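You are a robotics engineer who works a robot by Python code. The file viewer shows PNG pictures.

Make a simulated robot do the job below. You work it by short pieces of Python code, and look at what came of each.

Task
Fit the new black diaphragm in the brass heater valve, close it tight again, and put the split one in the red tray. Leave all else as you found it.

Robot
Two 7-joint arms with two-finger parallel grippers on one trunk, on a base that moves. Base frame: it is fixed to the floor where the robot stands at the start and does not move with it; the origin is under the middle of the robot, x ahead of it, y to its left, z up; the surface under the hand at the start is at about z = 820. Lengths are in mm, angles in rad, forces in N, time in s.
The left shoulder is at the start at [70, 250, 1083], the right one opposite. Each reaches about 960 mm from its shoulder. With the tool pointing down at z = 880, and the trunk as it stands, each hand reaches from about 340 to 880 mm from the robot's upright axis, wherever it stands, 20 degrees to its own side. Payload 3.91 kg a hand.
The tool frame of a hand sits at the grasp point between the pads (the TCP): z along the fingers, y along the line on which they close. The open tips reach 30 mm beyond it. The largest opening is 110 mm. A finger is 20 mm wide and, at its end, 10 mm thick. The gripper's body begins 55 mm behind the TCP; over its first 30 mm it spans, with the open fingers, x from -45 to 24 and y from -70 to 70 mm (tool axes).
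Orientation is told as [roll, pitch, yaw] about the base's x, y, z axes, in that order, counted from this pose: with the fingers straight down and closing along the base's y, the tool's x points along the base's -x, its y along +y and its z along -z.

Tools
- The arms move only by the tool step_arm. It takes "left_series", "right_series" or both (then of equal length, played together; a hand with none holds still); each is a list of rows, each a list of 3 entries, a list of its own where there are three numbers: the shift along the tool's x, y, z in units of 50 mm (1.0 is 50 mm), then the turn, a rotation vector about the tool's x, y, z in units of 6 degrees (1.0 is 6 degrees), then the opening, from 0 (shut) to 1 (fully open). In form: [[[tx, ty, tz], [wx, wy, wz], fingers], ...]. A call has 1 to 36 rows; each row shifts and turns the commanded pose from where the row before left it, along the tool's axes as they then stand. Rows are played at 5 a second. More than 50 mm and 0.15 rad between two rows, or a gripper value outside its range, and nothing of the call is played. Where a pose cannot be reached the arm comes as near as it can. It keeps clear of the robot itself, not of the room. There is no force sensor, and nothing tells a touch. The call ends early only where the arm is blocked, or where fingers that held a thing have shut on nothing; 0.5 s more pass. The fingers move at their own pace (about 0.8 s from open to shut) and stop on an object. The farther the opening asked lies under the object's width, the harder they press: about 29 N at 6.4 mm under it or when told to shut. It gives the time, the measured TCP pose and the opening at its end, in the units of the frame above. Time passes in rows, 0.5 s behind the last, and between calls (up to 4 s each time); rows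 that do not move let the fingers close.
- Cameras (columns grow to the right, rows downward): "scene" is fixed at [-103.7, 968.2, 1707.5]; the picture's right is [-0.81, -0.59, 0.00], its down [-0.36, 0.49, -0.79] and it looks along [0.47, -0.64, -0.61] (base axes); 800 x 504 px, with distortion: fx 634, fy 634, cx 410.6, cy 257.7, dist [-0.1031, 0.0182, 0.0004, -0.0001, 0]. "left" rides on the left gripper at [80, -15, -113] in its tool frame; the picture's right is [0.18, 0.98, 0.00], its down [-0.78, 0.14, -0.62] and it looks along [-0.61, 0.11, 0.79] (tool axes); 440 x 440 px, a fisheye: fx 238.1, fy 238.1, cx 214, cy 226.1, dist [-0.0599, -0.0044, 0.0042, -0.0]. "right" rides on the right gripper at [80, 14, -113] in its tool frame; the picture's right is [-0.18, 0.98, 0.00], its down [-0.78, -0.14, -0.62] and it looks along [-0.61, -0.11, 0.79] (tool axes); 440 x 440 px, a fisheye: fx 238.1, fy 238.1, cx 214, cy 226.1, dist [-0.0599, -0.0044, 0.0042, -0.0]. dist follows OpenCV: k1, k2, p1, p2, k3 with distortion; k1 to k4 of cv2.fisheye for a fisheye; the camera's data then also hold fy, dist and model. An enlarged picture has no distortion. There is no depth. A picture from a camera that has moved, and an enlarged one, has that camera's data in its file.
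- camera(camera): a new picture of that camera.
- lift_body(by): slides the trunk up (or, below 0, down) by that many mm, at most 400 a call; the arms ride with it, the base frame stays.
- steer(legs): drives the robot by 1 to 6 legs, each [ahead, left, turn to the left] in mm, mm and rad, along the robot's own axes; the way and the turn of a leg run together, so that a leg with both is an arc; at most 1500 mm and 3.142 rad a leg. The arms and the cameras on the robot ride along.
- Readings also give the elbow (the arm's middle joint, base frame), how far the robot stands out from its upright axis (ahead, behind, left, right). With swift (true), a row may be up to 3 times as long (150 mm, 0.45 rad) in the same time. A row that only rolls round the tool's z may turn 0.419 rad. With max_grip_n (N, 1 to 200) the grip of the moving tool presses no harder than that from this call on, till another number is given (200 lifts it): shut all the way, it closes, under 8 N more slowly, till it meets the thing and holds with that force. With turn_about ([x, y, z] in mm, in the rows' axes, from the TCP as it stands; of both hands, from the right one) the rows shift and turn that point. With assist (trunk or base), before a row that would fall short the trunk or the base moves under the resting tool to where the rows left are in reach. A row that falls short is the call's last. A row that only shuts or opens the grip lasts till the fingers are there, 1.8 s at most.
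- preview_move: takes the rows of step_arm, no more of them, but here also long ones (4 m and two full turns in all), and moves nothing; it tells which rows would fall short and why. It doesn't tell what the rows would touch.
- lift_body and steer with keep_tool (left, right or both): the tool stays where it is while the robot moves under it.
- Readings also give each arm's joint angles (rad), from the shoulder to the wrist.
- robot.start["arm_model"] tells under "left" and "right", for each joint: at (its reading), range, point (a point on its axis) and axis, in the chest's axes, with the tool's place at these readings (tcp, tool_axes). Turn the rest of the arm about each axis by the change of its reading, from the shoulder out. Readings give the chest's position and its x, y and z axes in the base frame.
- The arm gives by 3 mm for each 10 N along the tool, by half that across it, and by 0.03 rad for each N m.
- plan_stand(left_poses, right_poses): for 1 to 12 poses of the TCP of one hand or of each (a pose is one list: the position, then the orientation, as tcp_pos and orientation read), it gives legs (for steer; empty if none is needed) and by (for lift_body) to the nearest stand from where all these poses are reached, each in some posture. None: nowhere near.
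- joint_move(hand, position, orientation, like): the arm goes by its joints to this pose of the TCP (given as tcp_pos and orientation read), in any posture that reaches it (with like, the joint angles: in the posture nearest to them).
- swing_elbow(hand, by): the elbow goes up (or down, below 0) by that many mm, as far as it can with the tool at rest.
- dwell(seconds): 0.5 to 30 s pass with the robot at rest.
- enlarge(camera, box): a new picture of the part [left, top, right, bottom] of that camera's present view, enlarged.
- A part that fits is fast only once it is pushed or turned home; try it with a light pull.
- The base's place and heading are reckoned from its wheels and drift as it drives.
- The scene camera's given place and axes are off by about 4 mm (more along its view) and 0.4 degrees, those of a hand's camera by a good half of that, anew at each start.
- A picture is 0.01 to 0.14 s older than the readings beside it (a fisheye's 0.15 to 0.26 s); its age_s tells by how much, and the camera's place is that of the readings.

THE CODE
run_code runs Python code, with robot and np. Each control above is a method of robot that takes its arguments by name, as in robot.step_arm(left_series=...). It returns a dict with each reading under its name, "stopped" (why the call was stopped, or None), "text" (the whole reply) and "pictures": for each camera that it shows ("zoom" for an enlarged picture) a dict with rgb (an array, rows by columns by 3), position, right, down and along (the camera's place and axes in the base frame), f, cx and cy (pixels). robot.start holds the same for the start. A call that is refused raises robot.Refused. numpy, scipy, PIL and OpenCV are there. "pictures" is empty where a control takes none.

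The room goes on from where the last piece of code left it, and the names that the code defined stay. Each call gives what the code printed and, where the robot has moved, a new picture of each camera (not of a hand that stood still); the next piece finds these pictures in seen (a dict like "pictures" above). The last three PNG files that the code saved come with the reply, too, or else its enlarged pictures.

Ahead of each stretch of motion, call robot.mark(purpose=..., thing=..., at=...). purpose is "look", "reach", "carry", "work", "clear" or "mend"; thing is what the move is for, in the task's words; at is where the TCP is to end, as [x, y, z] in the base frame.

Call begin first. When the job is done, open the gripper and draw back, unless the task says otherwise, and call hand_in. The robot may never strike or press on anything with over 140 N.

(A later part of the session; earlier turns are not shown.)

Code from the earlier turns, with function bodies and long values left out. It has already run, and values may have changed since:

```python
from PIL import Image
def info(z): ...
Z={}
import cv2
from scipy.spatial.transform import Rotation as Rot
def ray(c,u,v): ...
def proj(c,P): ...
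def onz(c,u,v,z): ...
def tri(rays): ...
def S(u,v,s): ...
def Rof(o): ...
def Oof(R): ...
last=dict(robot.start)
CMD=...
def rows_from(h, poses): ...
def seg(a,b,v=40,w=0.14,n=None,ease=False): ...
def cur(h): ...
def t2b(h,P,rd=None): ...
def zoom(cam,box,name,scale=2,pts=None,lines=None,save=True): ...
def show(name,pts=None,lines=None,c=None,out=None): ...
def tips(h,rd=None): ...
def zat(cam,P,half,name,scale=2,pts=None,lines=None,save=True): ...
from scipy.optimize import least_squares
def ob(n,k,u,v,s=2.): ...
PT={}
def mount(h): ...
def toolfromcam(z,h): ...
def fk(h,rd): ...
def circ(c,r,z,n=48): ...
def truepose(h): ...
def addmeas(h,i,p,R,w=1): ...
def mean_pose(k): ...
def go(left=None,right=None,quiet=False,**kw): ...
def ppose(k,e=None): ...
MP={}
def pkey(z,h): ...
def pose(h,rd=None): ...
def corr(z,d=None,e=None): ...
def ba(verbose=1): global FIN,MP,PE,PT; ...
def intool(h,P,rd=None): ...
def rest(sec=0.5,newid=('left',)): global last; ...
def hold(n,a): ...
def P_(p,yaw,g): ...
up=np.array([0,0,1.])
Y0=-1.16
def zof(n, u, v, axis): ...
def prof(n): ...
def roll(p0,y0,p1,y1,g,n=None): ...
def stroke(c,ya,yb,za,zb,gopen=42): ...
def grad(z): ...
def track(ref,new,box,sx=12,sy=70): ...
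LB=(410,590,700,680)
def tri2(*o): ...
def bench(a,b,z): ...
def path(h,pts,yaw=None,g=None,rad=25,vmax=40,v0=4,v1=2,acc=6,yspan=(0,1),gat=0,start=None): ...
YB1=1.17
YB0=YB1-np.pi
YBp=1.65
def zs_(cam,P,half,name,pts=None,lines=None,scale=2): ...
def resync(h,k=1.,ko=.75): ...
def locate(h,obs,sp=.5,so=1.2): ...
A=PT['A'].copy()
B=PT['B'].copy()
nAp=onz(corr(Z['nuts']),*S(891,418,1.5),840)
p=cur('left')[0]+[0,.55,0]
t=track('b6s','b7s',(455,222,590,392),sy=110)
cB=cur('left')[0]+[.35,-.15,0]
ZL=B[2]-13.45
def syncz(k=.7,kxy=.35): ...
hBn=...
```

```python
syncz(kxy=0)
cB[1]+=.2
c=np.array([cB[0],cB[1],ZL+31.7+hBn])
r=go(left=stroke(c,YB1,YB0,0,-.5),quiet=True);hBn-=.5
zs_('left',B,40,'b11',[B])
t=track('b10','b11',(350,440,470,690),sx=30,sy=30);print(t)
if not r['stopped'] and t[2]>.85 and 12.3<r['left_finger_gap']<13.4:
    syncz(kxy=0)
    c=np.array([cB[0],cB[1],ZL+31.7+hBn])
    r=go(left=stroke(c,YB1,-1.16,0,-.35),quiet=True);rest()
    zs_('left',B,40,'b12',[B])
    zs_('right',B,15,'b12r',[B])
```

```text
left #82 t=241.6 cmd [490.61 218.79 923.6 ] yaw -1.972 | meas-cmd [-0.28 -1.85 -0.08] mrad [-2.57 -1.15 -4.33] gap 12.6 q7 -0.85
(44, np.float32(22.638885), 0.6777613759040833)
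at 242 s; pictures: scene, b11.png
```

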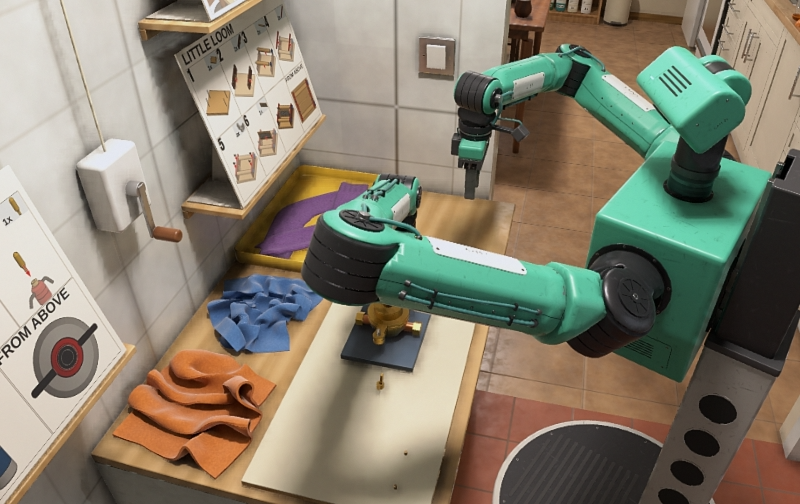

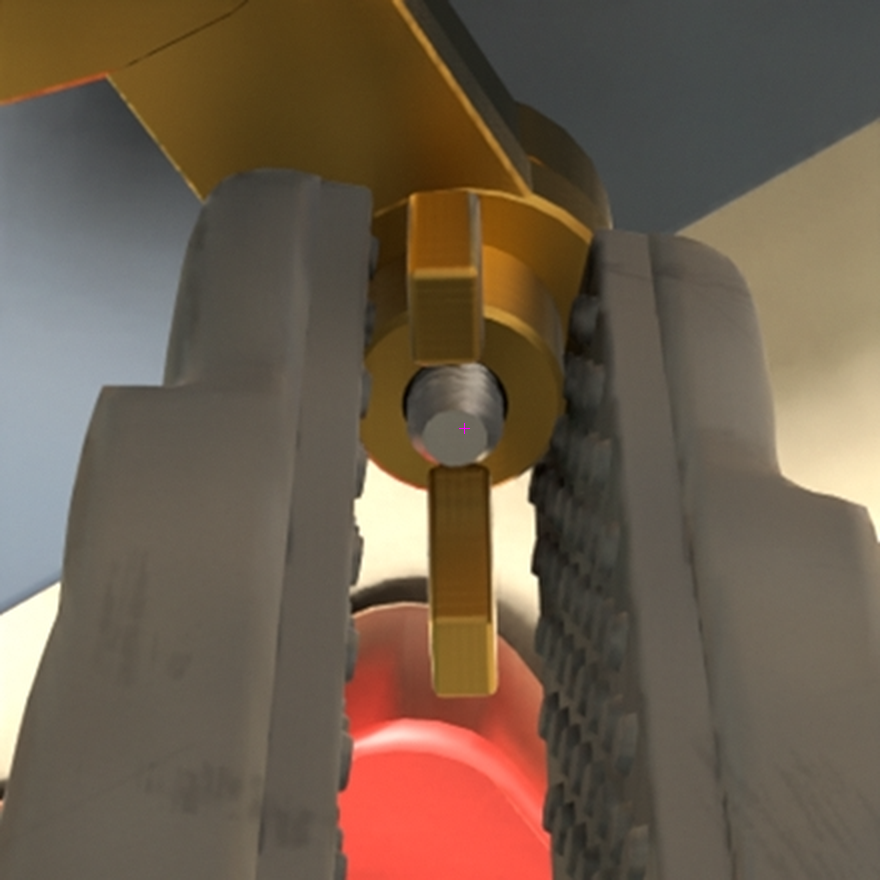

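```python
def nutview(name,h='left'):
    zoom(h,[175,152,255,232],name,2,save=False)
    p,R=pose(h);show(name,None,None)
def wing(name,near,far,zt=911.8):
    c=corr(Z[name]);w1=onz(c,*S(*near,2),zt);w2=onz(c,*S(*far,2),zt);return float(np.arctan2(*(w2-w1)[1::-1]))
rest();nutview('b12');zoom('right',[335,175,375,215],'b12r',2,save=False)
p=cur('left')[0]
r=go(left=[P_(p,YB0-a,0) for a in (.12,.24,.34)],quiet=True);rest()
nutview('b13');zoom('right',[335,175,375,215],'b13r',2)
print(track('b12r','b13r',(0,0,300,300),20,20))
```

```text
left #84 t=243.0 cmd [490.61 218.79 923.6 ] yaw -2.312 | meas-cmd [-0.51 -1.47 -0.61] mrad [-5.43  0.08 11.11] gap 12.4 q7 -1.173
(10, np.float32(2.6009452), 0.8432906270027161)
at 244 s; pictures: scene, left, b12.png, b13.png, b13r.png
```

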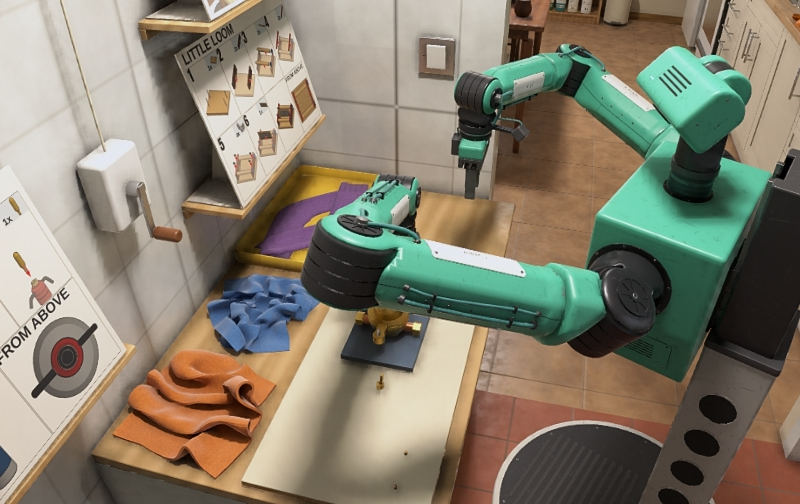

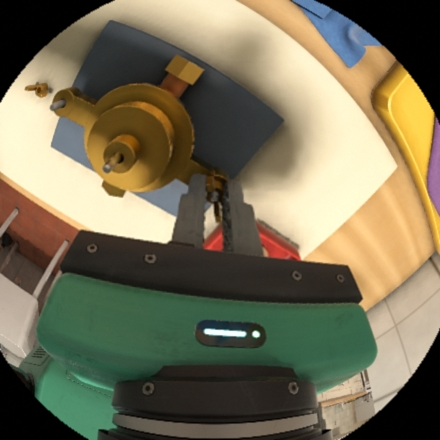

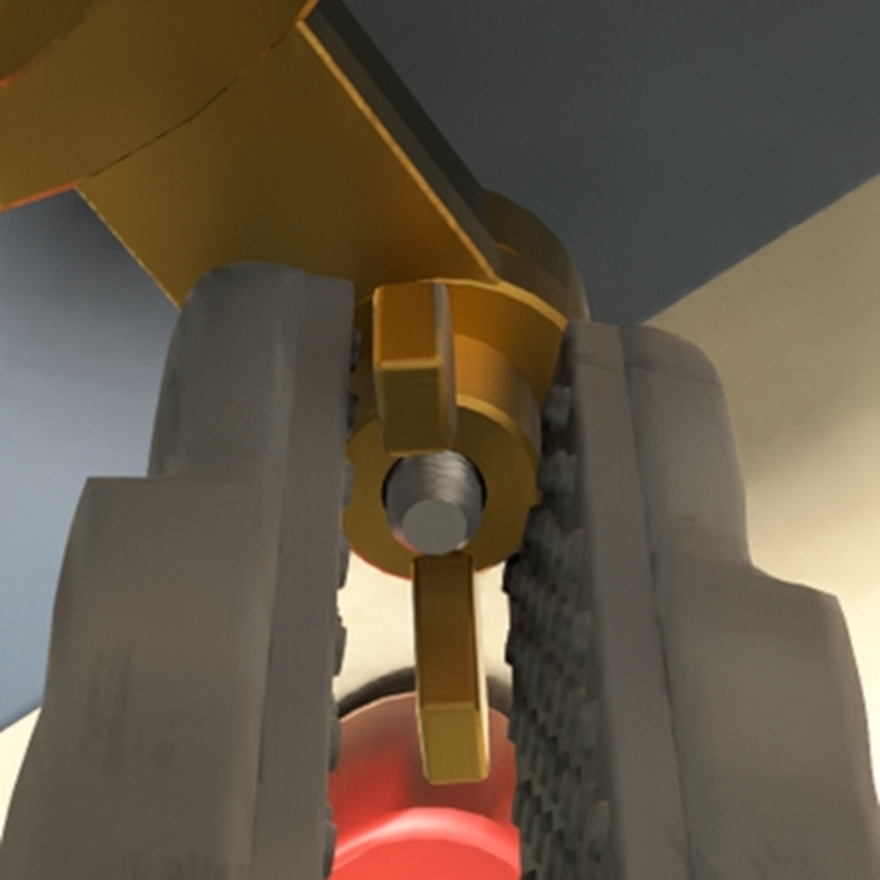

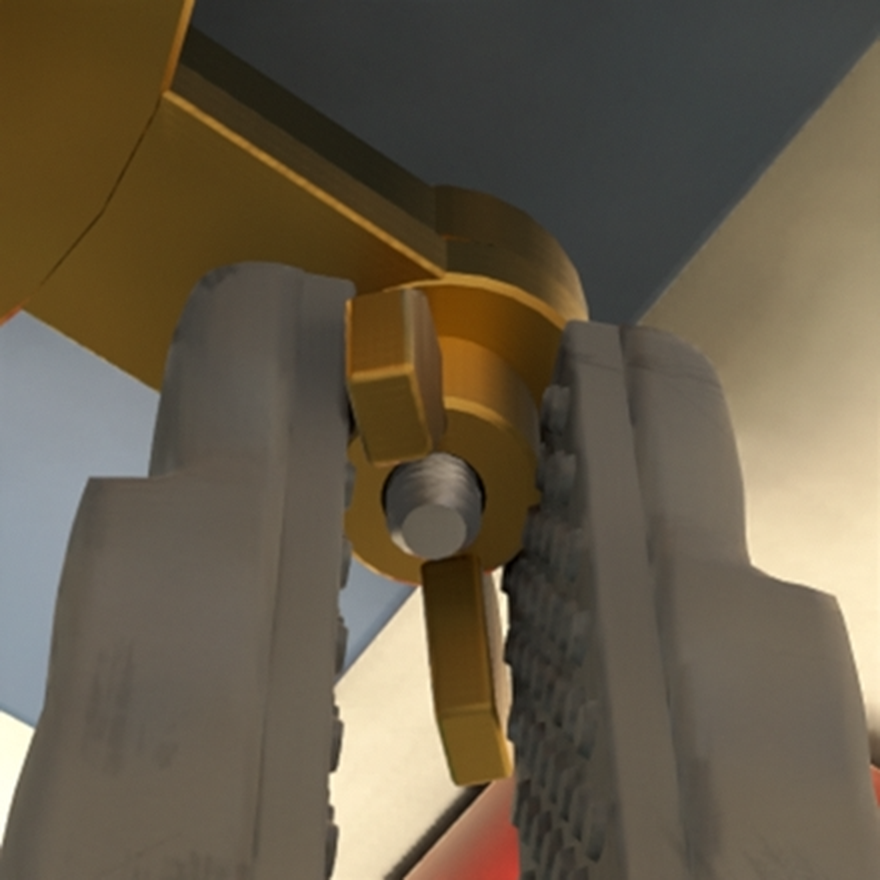

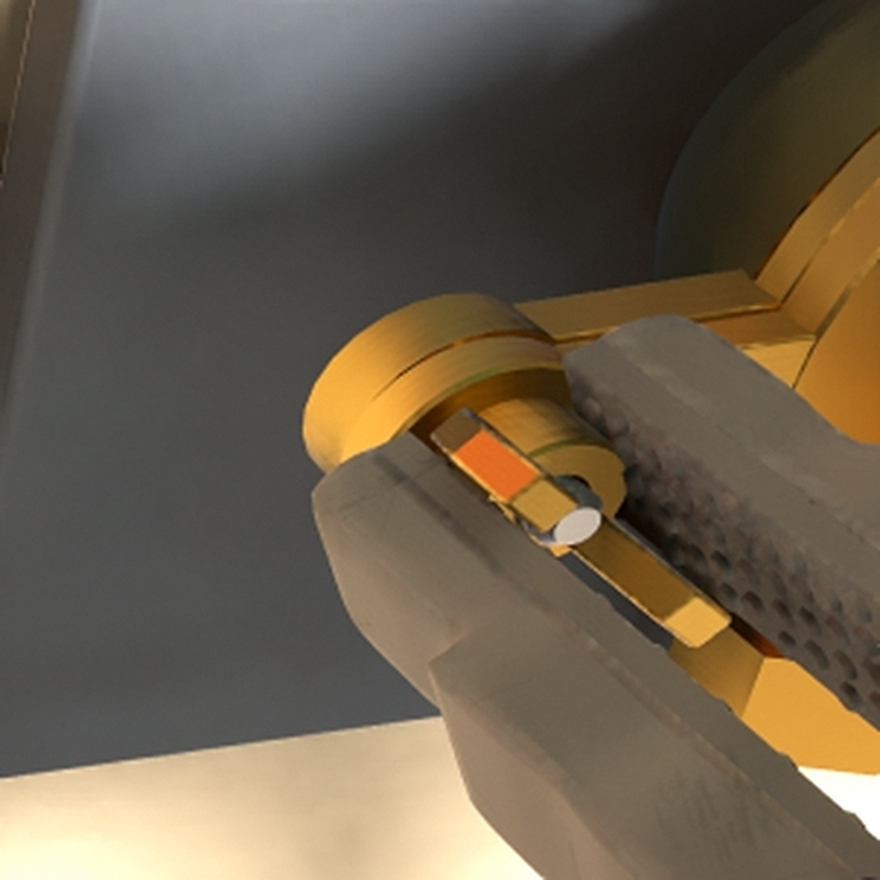

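```python
print(wing('b12',(408,363),(457,781)),wing('b13',(381,373),(480,782)))
def valvecheck(name='vc'):
    out=[]
    for k,half in (('c1',7),('c4',7)):
        zat('scene',PT[k],half,name+k,1.5,save=False);out.append(np.asarray(Z[name+k]['rgb']))
        z=Z[name+k];u,v=proj(corr(z),PT[k])[0];im=out[-1].copy();cv2.drawMarker(im,(int(round(u)),int(round(v))),(255,0,255),cv2.MARKER_CROSS,14);out[-1]=im[:,150:650]
    Image.fromarray(np.hstack(out)).save(name+'.png');print('px/mm',z['f']/1170)
valvecheck()
zoom('scene',[368,315,394,348],'vA',1.5);print(track('a6s','vA',LB))
```

```text
-1.6923907780315213 -1.9162157151480397
px/mm 7.915213675213675
(1.5, np.float32(0.8454895), 0.9902163147926331)
at 244 s; pictures: vc.png, vA.png
```

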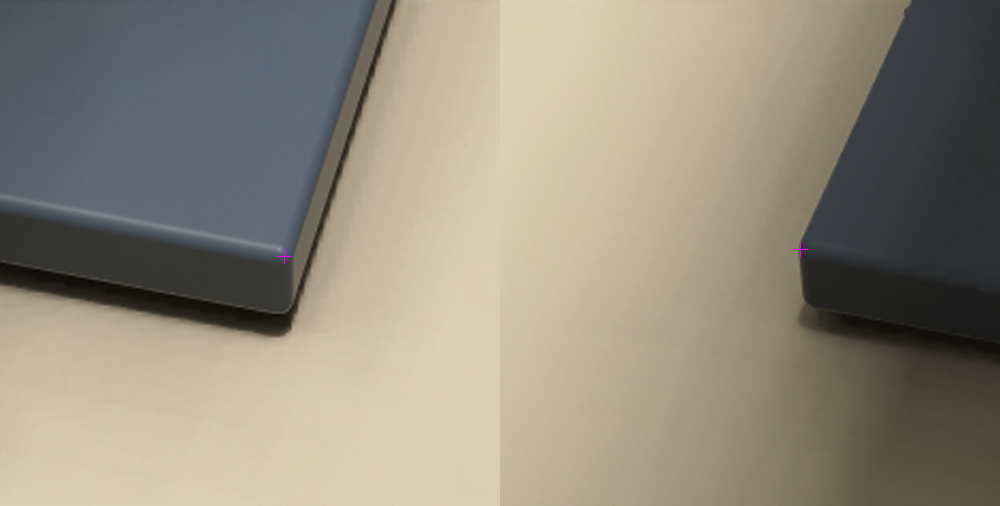

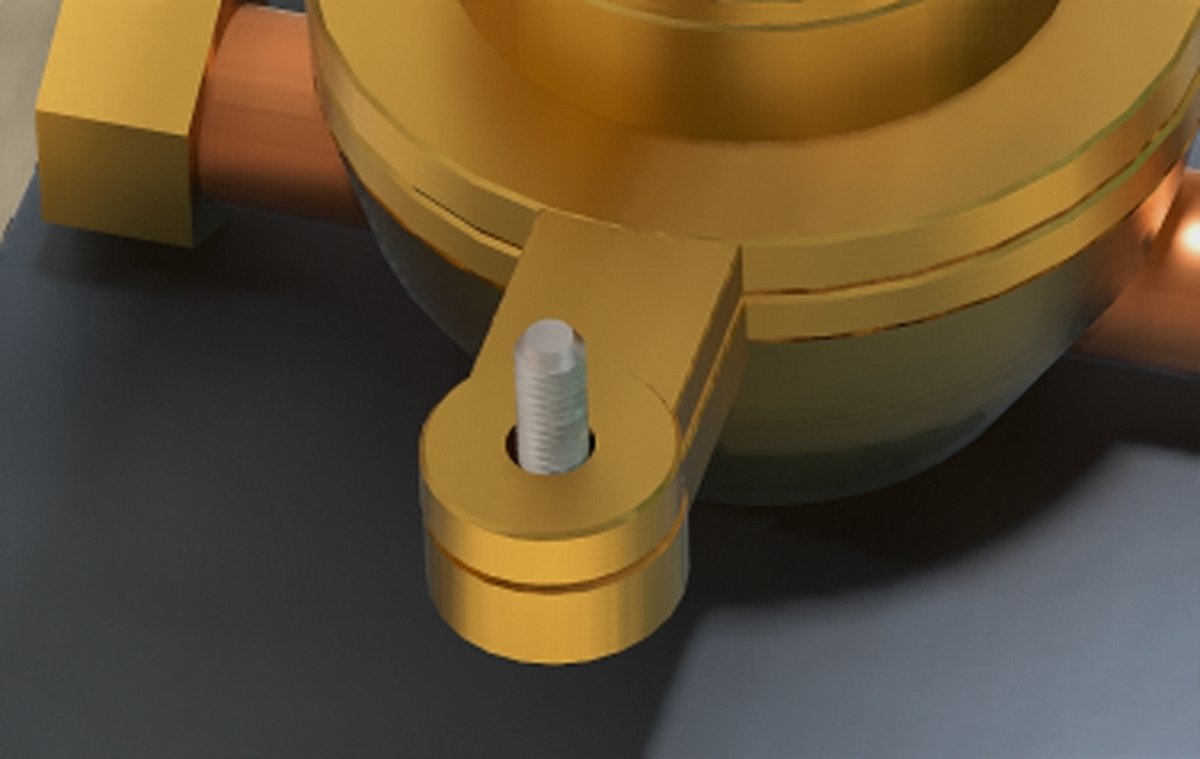

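```python
def yawerr():
    p,R=pose('left');return Rot.from_matrix(R@Rof(CMD['left']['o']).T).as_rotvec()[2]*1000
def tstep(a):
    p,o,_=cur('left')
    r=go(left=[P_(p,o[2]-a*s,0) for s in (.4,.8,1)],quiet=True);rest();return r
for i in range(2):
    r=tstep(.3);nutview('b14');t=track('b13','b14',(345,285,440,465),20,20);print(t,yawerr())
    if r['stopped'] or r['left_finger_gap']>13.2 or abs(t[0])>8 or yawerr()>22: break
zoom('scene',[368,315,394,348],'vA2',1.5,save=False);print(track('a6s','vA2',LB))
```

```text
left #86 t=244.5 cmd [490.61 218.79 923.6 ] yaw -2.612 | meas-cmd [-0.23 -1.43 -0.21] mrad [-5.91 -2.01 17.07] gap 12.2 q7 -1.463
(-6, np.float32(-0.30923462), 0.6992650628089905) 15.388208999968453
left #88 t=245.8 cmd [490.61 218.79 923.6 ] yaw -2.912 | meas-cmd [-0.32 -2.11 -1.2 ] mrad [-5.79  2.09 22.56] gap 12.6 q7 -1.77
(-6, np.float32(2.4255676), 0.523489236831665) 20.587406249982454
(1.5, np.float32(1.1322327), 0.990539014339447)
at 246 s; pictures: scene, left, b14.png
```

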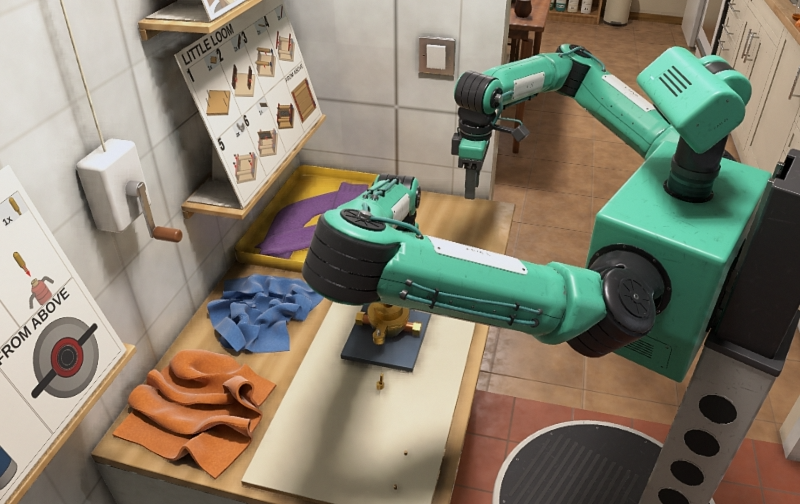

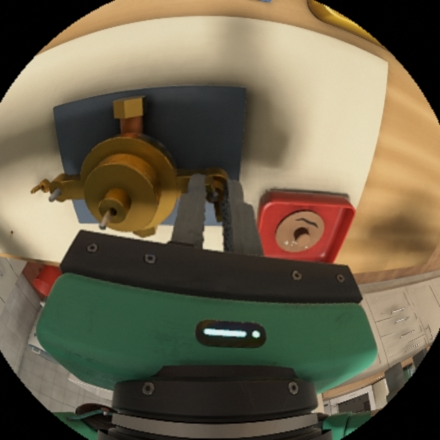

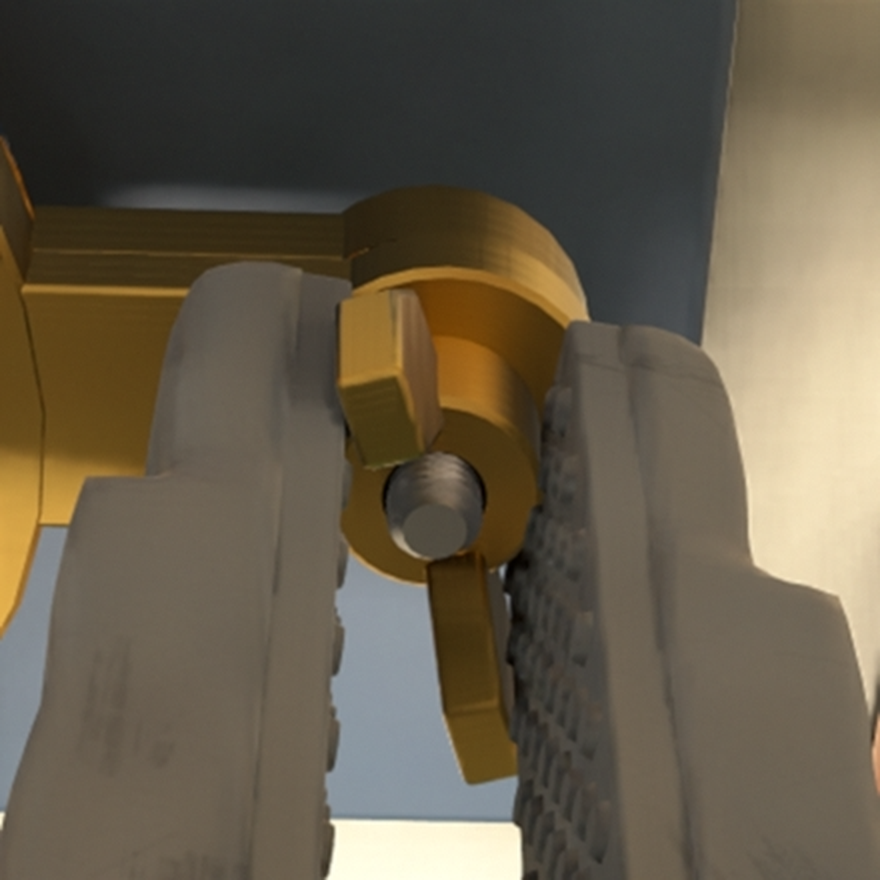

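```python
from scipy.ndimage import map_coordinates
from scipy.optimize import minimize
def gimg(n): return cv2.GaussianBlur(Z[n]['rgb'].astype(np.float32),(0,0),.6)
def samp(I,uv): return np.stack([map_coordinates(I[...,k],[uv[:,1],uv[:,0]],order=1) for k in range(3)],1)
def edges(n,cen,r,z,angs,w=.5,chan=None):
    c=corr(Z[n]);I=gimg(n);out=[];rs=np.linspace(r-w,r+w,41)
    for a in angs:
        P=np.stack([cen[0]+rs*np.cos(a),cen[1]+rs*np.sin(a),np.full(41,z)],1);uv=proj(c,P);v=samp(I,uv)
        g=np.linalg.norm(np.gradient(v,axis=0),axis=1) if chan is None else np.maximum(0,np.gradient(v@chan))
        g=np.convolve(g,np.ones(3)/3,'same');i=g.argmax();m=(g>g[i]*.6)&(np.abs(np.arange(41)-i)<9)
        if 3<i<37: out.append(((uv[m]*g[m,None]).sum(0)/g[m].sum(),g[i]))
    return np.array([o[0] for o in out])
def fitc(n,uv,z):
    c=corr(Z[n]);P=np.array([onz(c,u,v,z) for u,v in uv])[:,:2]
    s=least_squares(lambda x:np.linalg.norm(P-x[:2],axis=1)-x[2],np.r_[P.mean(0),3],loss='cauchy',f_scale=.04);return s.x,np.median(np.abs(s.fun))
def nuth(n,u,v,dz0=4.2):
    c=corr(Z[n]);zt=B[2];cen=onz(c,*S(u,v,Z[n]['s']),zt);an=np.linspace(0,2*np.pi,72,endpoint=False)
    for it in range(2): x,e=fitc(n,edges(n,cen,1.85,zt,an,.4),zt);cen=x[:2]
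    d=cen-c['position'][:2];k=np.linalg.norm(d)/(c['position'][2]-zt);d/=np.linalg.norm(d);a0=np.arctan2(d[1],d[0])
    an=a0+np.linspace(.95,2*np.pi-.95,60);cc=cen
    for it in range(2): y,e2_=fitc(n,edges(n,cc,3.25,zt-dz0,an,.45,chan=np.array([1,.5,-1.])),zt-dz0);cc=y[:2]
    return dict(dz=round(dz0-(y[:2]-cen)@d/k,2),side=round(float(d[0]*(y[1]-cen[1])-d[1]*(y[0]-cen[0])),2),r1=round(x[2],2),r2=round(y[2],2),e=(round(e,3),round(e2_,3)))
for a in [('a1',469,500),('a3',451,425),('a4',445,403),('b1',447,457),('b2',467,409),('b10',446,423,3.4),('b12',434,526),('b13',434,530),('b14',435,531)]:
    print(a[0],nuth(*a))
print(wing('b14',(369,380),(492,780)))
```

```text
a1 {'dz': np.float64(4.04), 'side': 0.02, 'r1': np.float64(2.01), 'r2': np.float64(3.38), 'e': (np.float64(0.011), np.float64(0.021))}
a3 {'dz': np.float64(4.05), 'side': -0.01, 'r1': np.float64(2.03), 'r2': np.float64(3.35), 'e': (np.float64(0.014), np.float64(0.033))}
a4 {'dz': np.float64(4.05), 'side': -0.0, 'r1': np.float64(2.01), 'r2': np.float64(3.33), 'e': (np.float64(0.012), np.float64(0.018))}
b1 {'dz': np.float64(4.04), 'side': 0.01, 'r1': np.float64(2.01), 'r2': np.float64(3.37), 'e': (np.float64(0.01), np.float64(0.017))}
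b2 {'dz': np.float64(3.74), 'side': 0.01, 'r1': np.float64(2.02), 'r2': np.float64(3.36), 'e': (np.float64(0.013), np.float64(0.016))}
b10 {'dz': np.float64(3.56), 'side': 0.01, 'r1': np.float64(2.0), 'r2': np.float64(3.36), 'e': (np.float64(0.026), np.float64(0.025))}
b12 {'dz': np.float64(4.03), 'side': -0.0, 'r1': np.float64(2.03), 'r2': np.float64(3.37), 'e': (np.float64(0.015), np.float64(0.035))}
b13 {'dz': np.float64(4.04), 'side': -0.01, 'r1': np.float64(2.01), 'r2': np.float64(3.35), 'e': (np.float64(0.016), np.float64(0.032))}
b14 {'dz': np.float64(4.11), 'side': -0.0, 'r1': np.float64(1.99), 'r2': np.float64(3.35), 'e': (np.float64(0.01), np.float64(0.039))}
-2.4525652815514576
at 246 s; pictures: none, as the robot has not moved
```

```python
p,o,_=cur('left')
r=go(left=[P_(p,o[2]+.03,42)],quiet=True);rest()
nutview('b15')
resync('left',k=.7,ko=0)
p=cur('left')[0]
g=np.array([nAp[0],nAp[1],863.3])
robot.mark(purpose='reach',thing='near wing nut of the heater valve',at=g.tolist())
ps=path('left',[[p[0],p[1],990],[g[0],g[1],985],g],yaw=Y0,rad=[28,55],acc=7,v0=5,yspan=(.06,.88));print(len(ps))
r=go(left=ps);rest()
zs_('left',nAp,45,'k6',[nAp])
zs_('right',B,15,'b15r',[B])
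```

```text
left #90 t=247.1 cmd [490.61 218.79 923.6 ] yaw -2.882 | meas-cmd [ 0.27 -0.37 -0.83] mrad [-2.7   0.41 -0.51] gap 41.6 q7 -1.761
19
left #92 t=251.7 cmd [393.07 393.29 863.3 ] yaw -1.160 | meas-cmd [-1.41 -1.14 -0.33] mrad [-0.48 -2.33  1.44] gap 41.6 q7 -0.332
     q [-0.646, 1.73, 0.489, 2.309, 1.55, -1.363, -0.332] elbow [128.8, 644.2, 1129.8]
at 252 s; pictures: scene, left, b15.png, k6.png, b15r.png
```

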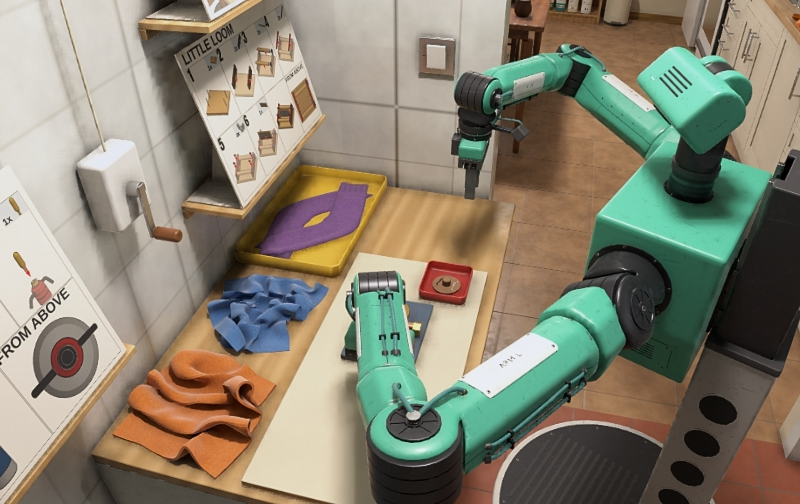

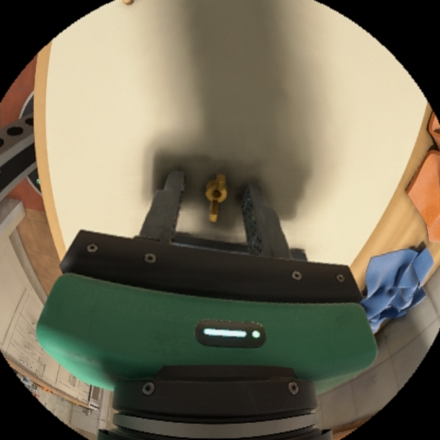

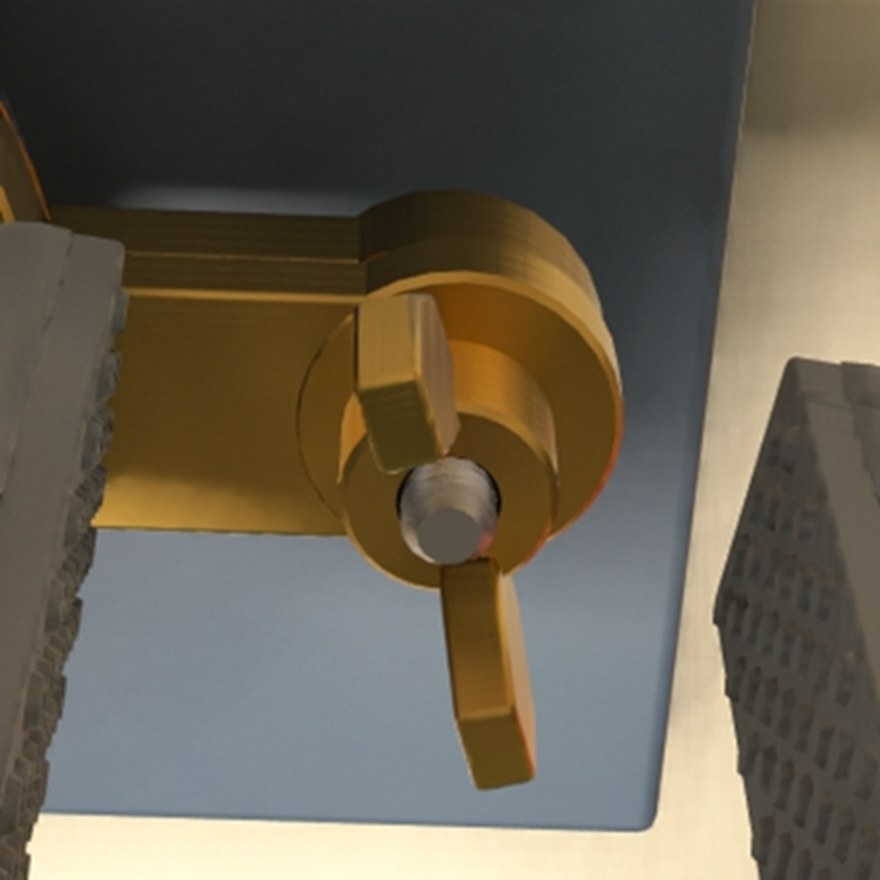

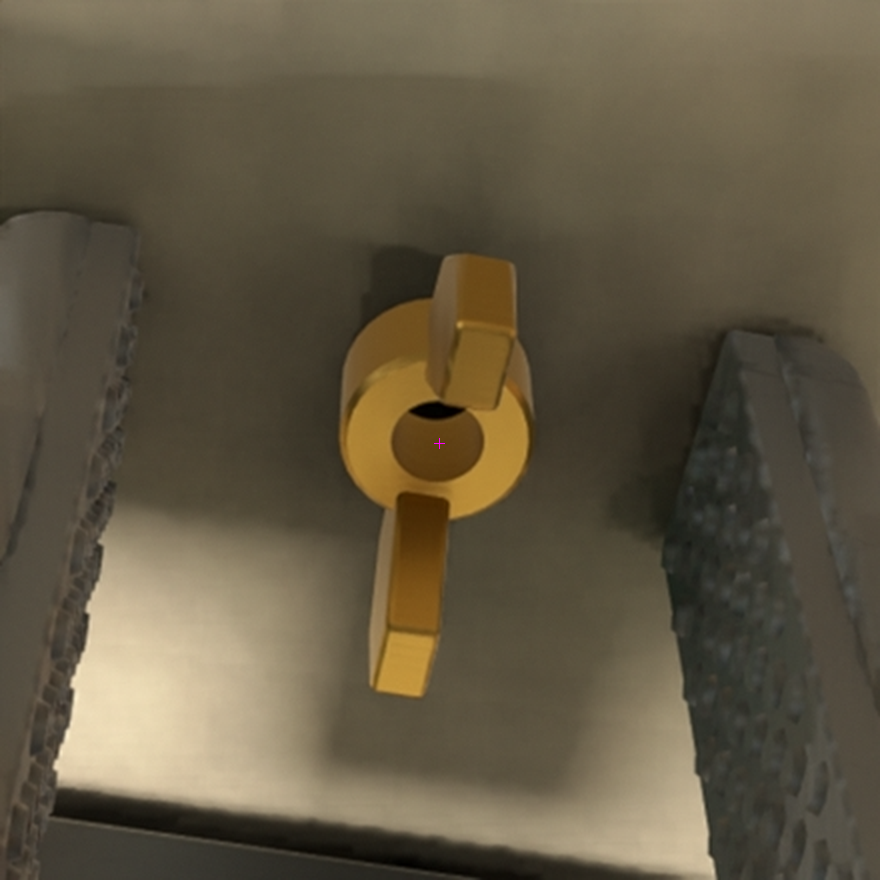

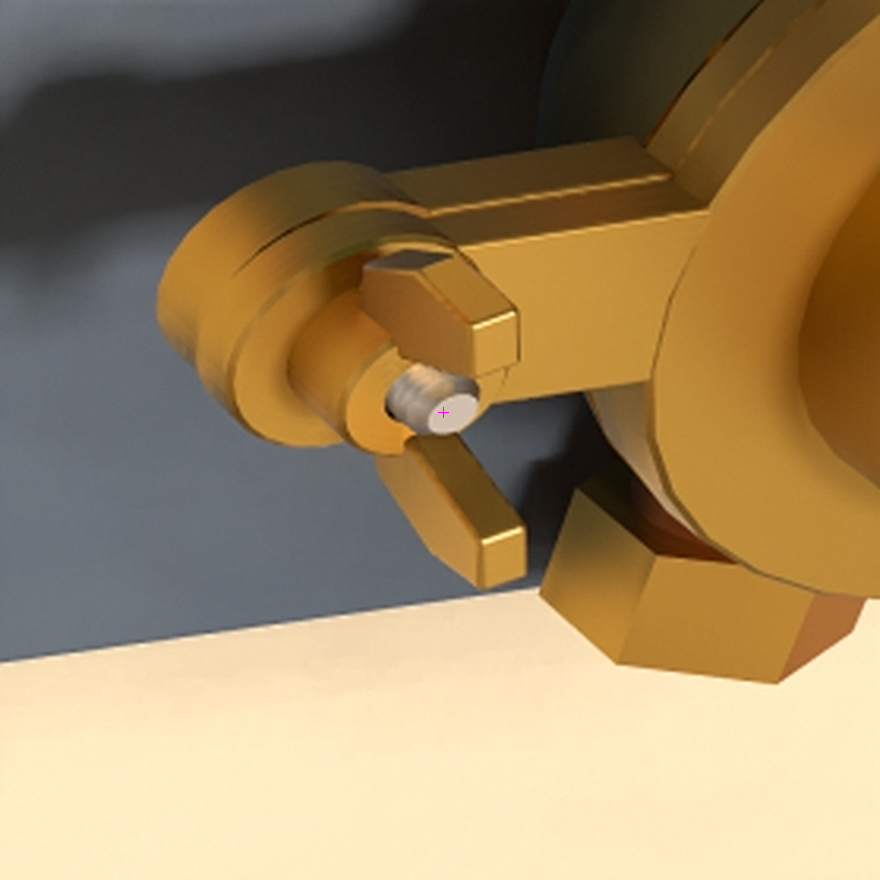

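```python
print(wing('b15',(386,385),(508,785)),nuth('b15',448,536))
k=('right',last['pid']['right']);MP[k]=mean_pose(k)
locate('right',[('p5r','A',699,421,1.5),('p5r','B',38,521,1.5),('n5r','A',811,402,1.5),('n5r','c4',482,545,3),('b15r','B',452,413,2)])
hub=onz(corr(Z['k6']),*S(437,441,2),840);print(intool('left',hub))
d=hub-pose('left')[0];d[2]=0
p=cur('left')[0]+d
r=go(left=[P_(p,Y0,42),P_(p,Y0,0)],quiet=True)
robot.mark(purpose='carry',thing='near wing nut of the heater valve',at=[A[0],A[1],927])
hA=np.array([A[0]+.6,A[1]+.4,941.]);YA1=1.44
if 11<r['left_finger_gap']<15:
    ps=path('left',[[p[0],p[1],962],[hA[0],hA[1],962],hA],yaw=YA1,rad=[30,14],acc=6,v0=4,v1=2,yspan=(.04,.96));print(len(ps))
    r=go(left=ps);rest()
zs_('left',A,42,'a8',None,[circ(A,3,891.55),circ(A,11,878.2),circ(A,3.3,918)])
zs_('right',A+up*5,11,'a8r',[A],[circ(A,3.3,918),circ(A,3,891.55)])
zoom('left',[60,10,260,210],'a8w',2,save=False);show('a8w',[PT[k] for k in ('B','c1','c3','c4')],c=corr(Z['a8w']))
```

```text
-2.4417419505883498 {'dz': np.float64(4.31), 'side': 0.01, 'r1': np.float64(2.0), 'r2': np.float64(3.35), 'e': (np.float64(0.028), np.float64(0.039))}
located [ 470.98  -10.32 1045.29] ori mrad [ -1.43   1.84 402.09] corr [ 0.18  0.02  0.23  0.21  0.03 -0.07] res [-0.37  1.44  0.48 -0.23  0.72 -0.94 -0.61 -0.99 -0.4   0.44]
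[ 0.73  1.51 23.14]
left #94 t=253.1 cmd [394.22 394.54 863.3 ] yaw -1.160 | meas-cmd [-0.56 -0.47 -0.09] mrad [-2.6  -1.39  0.69] gap 12.8 q7 -0.339
21
left #95 t=257.7 cmd [439.57 339.04 941.  ] yaw 1.440 | meas-cmd [ 0.06  0.08 -0.89] mrad [ 0.51 -3.57  1.85] gap 12.8 q7 2.33
     q [-0.613, 2.042, 0.599, 2.224, 1.834, -1.288, 2.33] elbow [193.0, 604.4, 1229.2]
at 258 s; pictures: scene, left, a8.png, a8r.png, a8w.png
```

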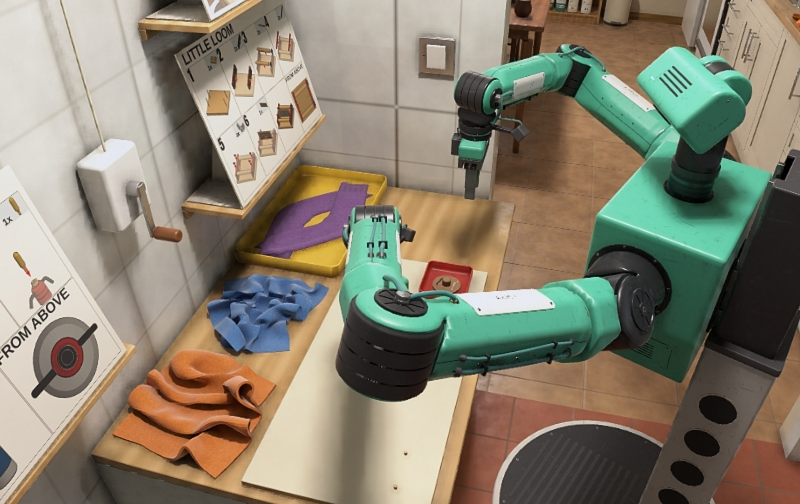

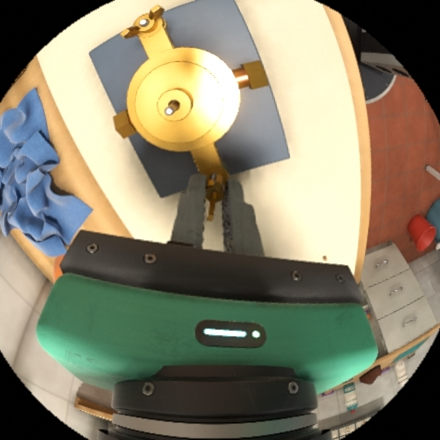

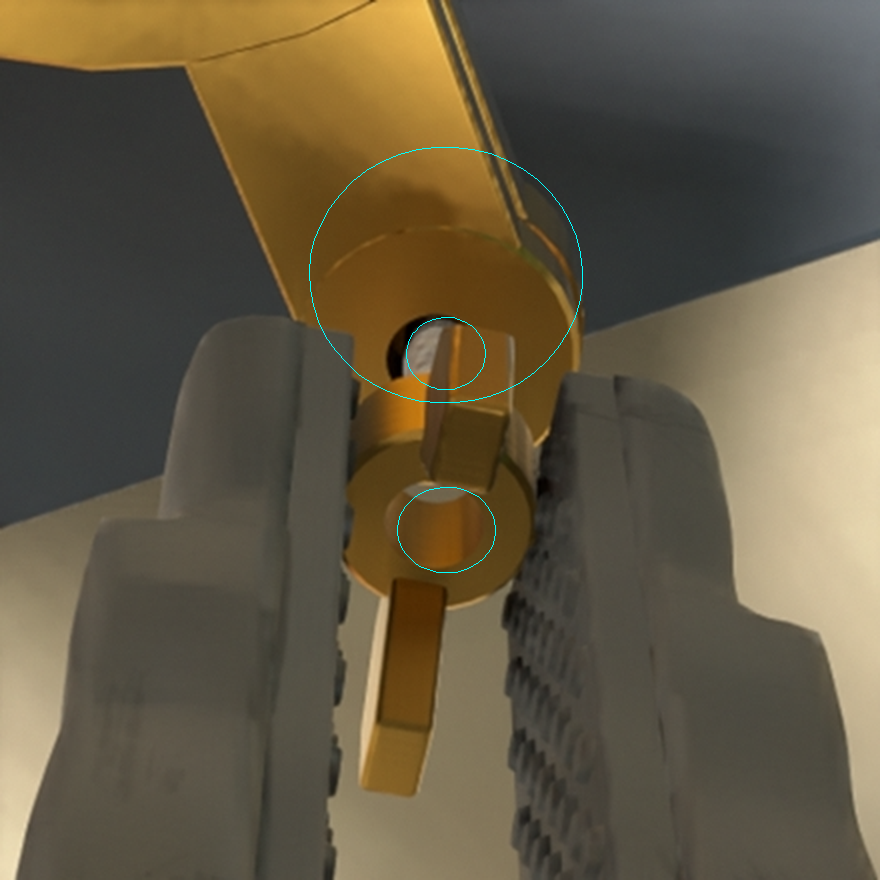

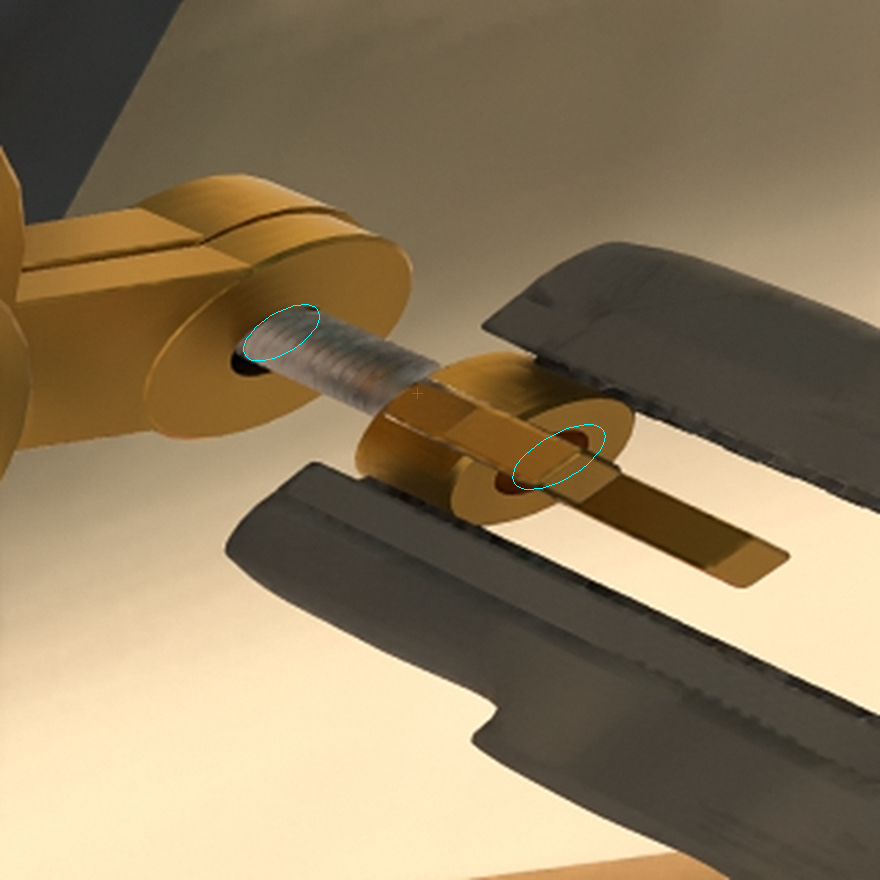

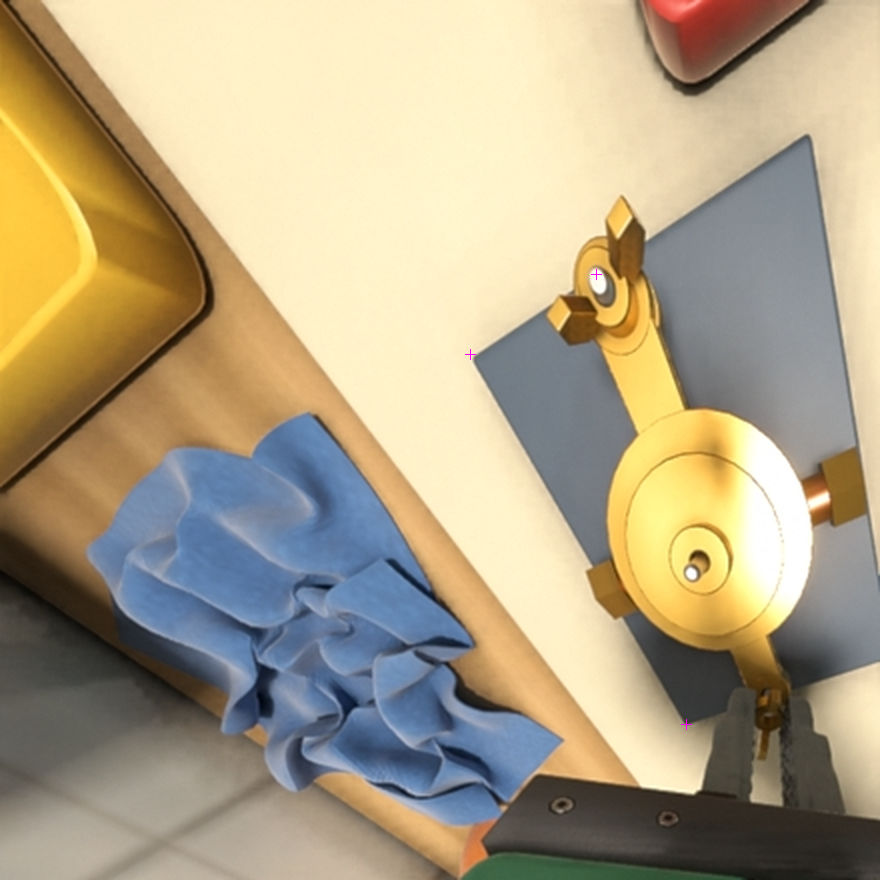

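```python
Ab=np.array([A[0],A[1],891.55])
locate('left',[('a8',Ab,442.5,357,2),('a8w','B',598,280,1.5),('a8w','c3',472,358,2),('a8w','c4',687,726,2),('a8w','c2',809,134,3)])
hub,e=tri2(('a8',435,526),('a8r',545,460));print(hub-A,e,intool('left',hub))
hz=pose('left')[0][2]-23.0;h2=onz(corr(Z['a8']),*S(435,526,2),hz);print(h2-A,intool('left',h2))
d=A-(hub+h2)/2;d[2]=0
p=cur('left')[0]+d
r=go(left=[P_(p-up*z,YA1,0) for z in (.7,1.4,2.0)],quiet=True);rest()
zh=(hub[2]+hz)/2-2
zs_('left',A,42,'a9',None,[circ(A,3,891.55),circ(A,2,905),circ(A,3.3,zh)])
zs_('right',A+up*5,11,'a9r',[A],[circ(A,7,zh),circ(A,3,891.55)])
```

```text
located [439.48 338.62 940.65] ori mrad [  -3.5    -0.41 1441.52] corr [-0.19 -0.55  0.54 -0.54  0.01 -0.12] res [ 0.3   0.29 -0.46 -0.41  0.05 -0.23 -0.45 -0.5   0.31 -0.54]
[ 0.58 -0.32 12.58] [0.0, 0.0] [ 0.29 -0.02 23.07]
[ 0.58 -0.36 12.64] [ 0.33 -0.03 23.  ]
left #97 t=259.0 cmd [439.   339.38 939.  ] yaw 1.440 | meas-cmd [-1.41 -1.05 -0.85] mrad [ 1.02 -3.33  1.5 ] gap 12.8 q7 2.328
at 260 s; pictures: scene, a9.png, a9r.png
```

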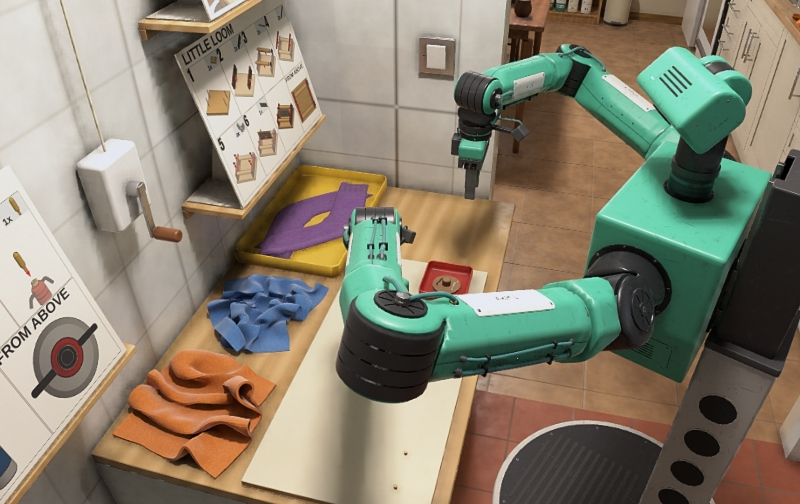

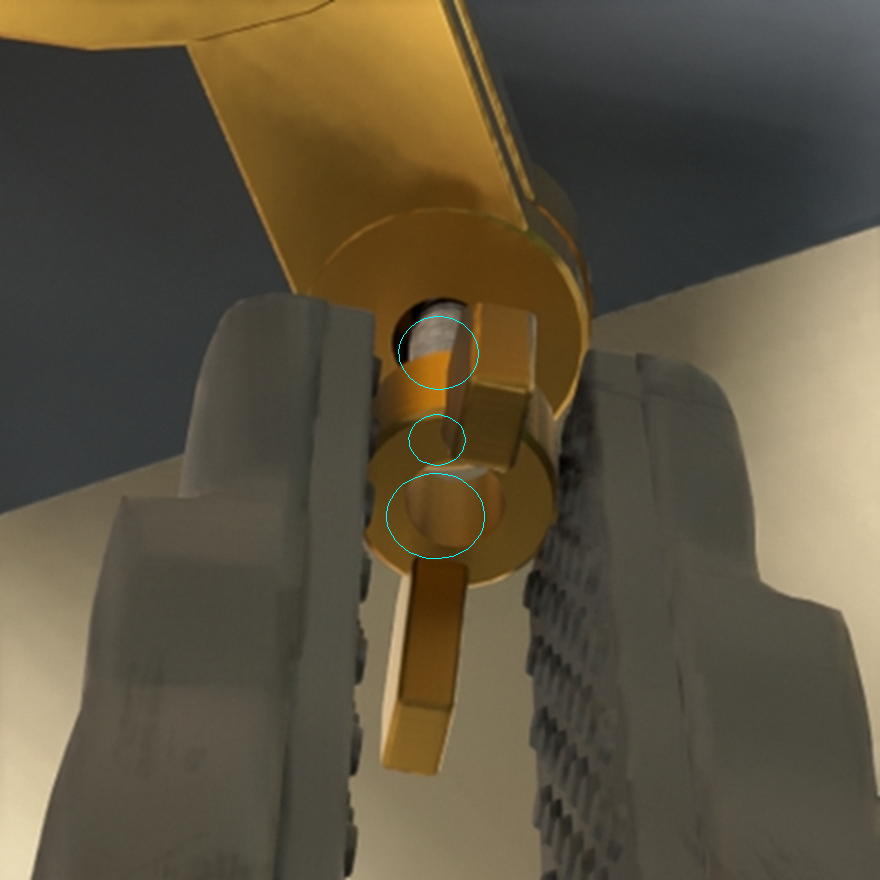

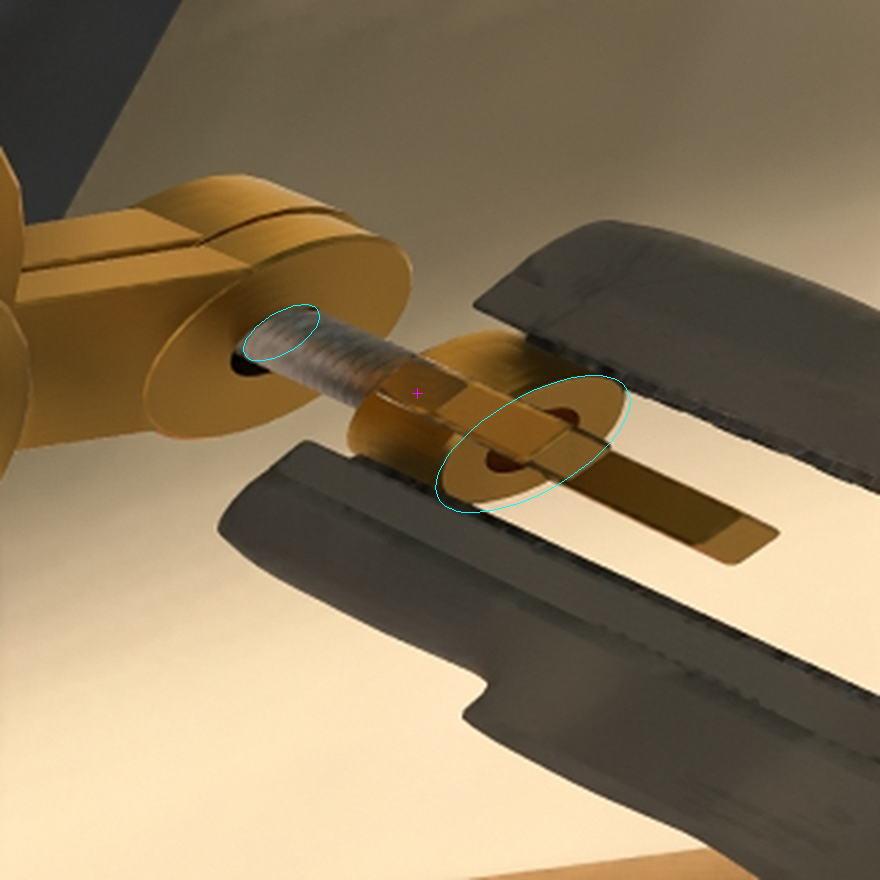

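```python
p=cur('left')[0]+[.4,-.1,0]
r=go(left=[P_(p-up*z,YA1,0) for z in (1,2.5,4.5,7,9.3,11,12.2)],quiet=True);rest()
nutview('a10')
zs_('right',A+up*5,11,'a10r',[A],[circ(A,7,905)])
```

```text
left #99 t=261.1 cmd [439.4  339.28 926.8 ] yaw 1.440 | meas-cmd [-0.97 -0.12  0.73] mrad [ 1.77 -3.8   0.27] gap 12.8 q7 2.337
at 262 s; pictures: scene, left, a10.png, a10r.png
```

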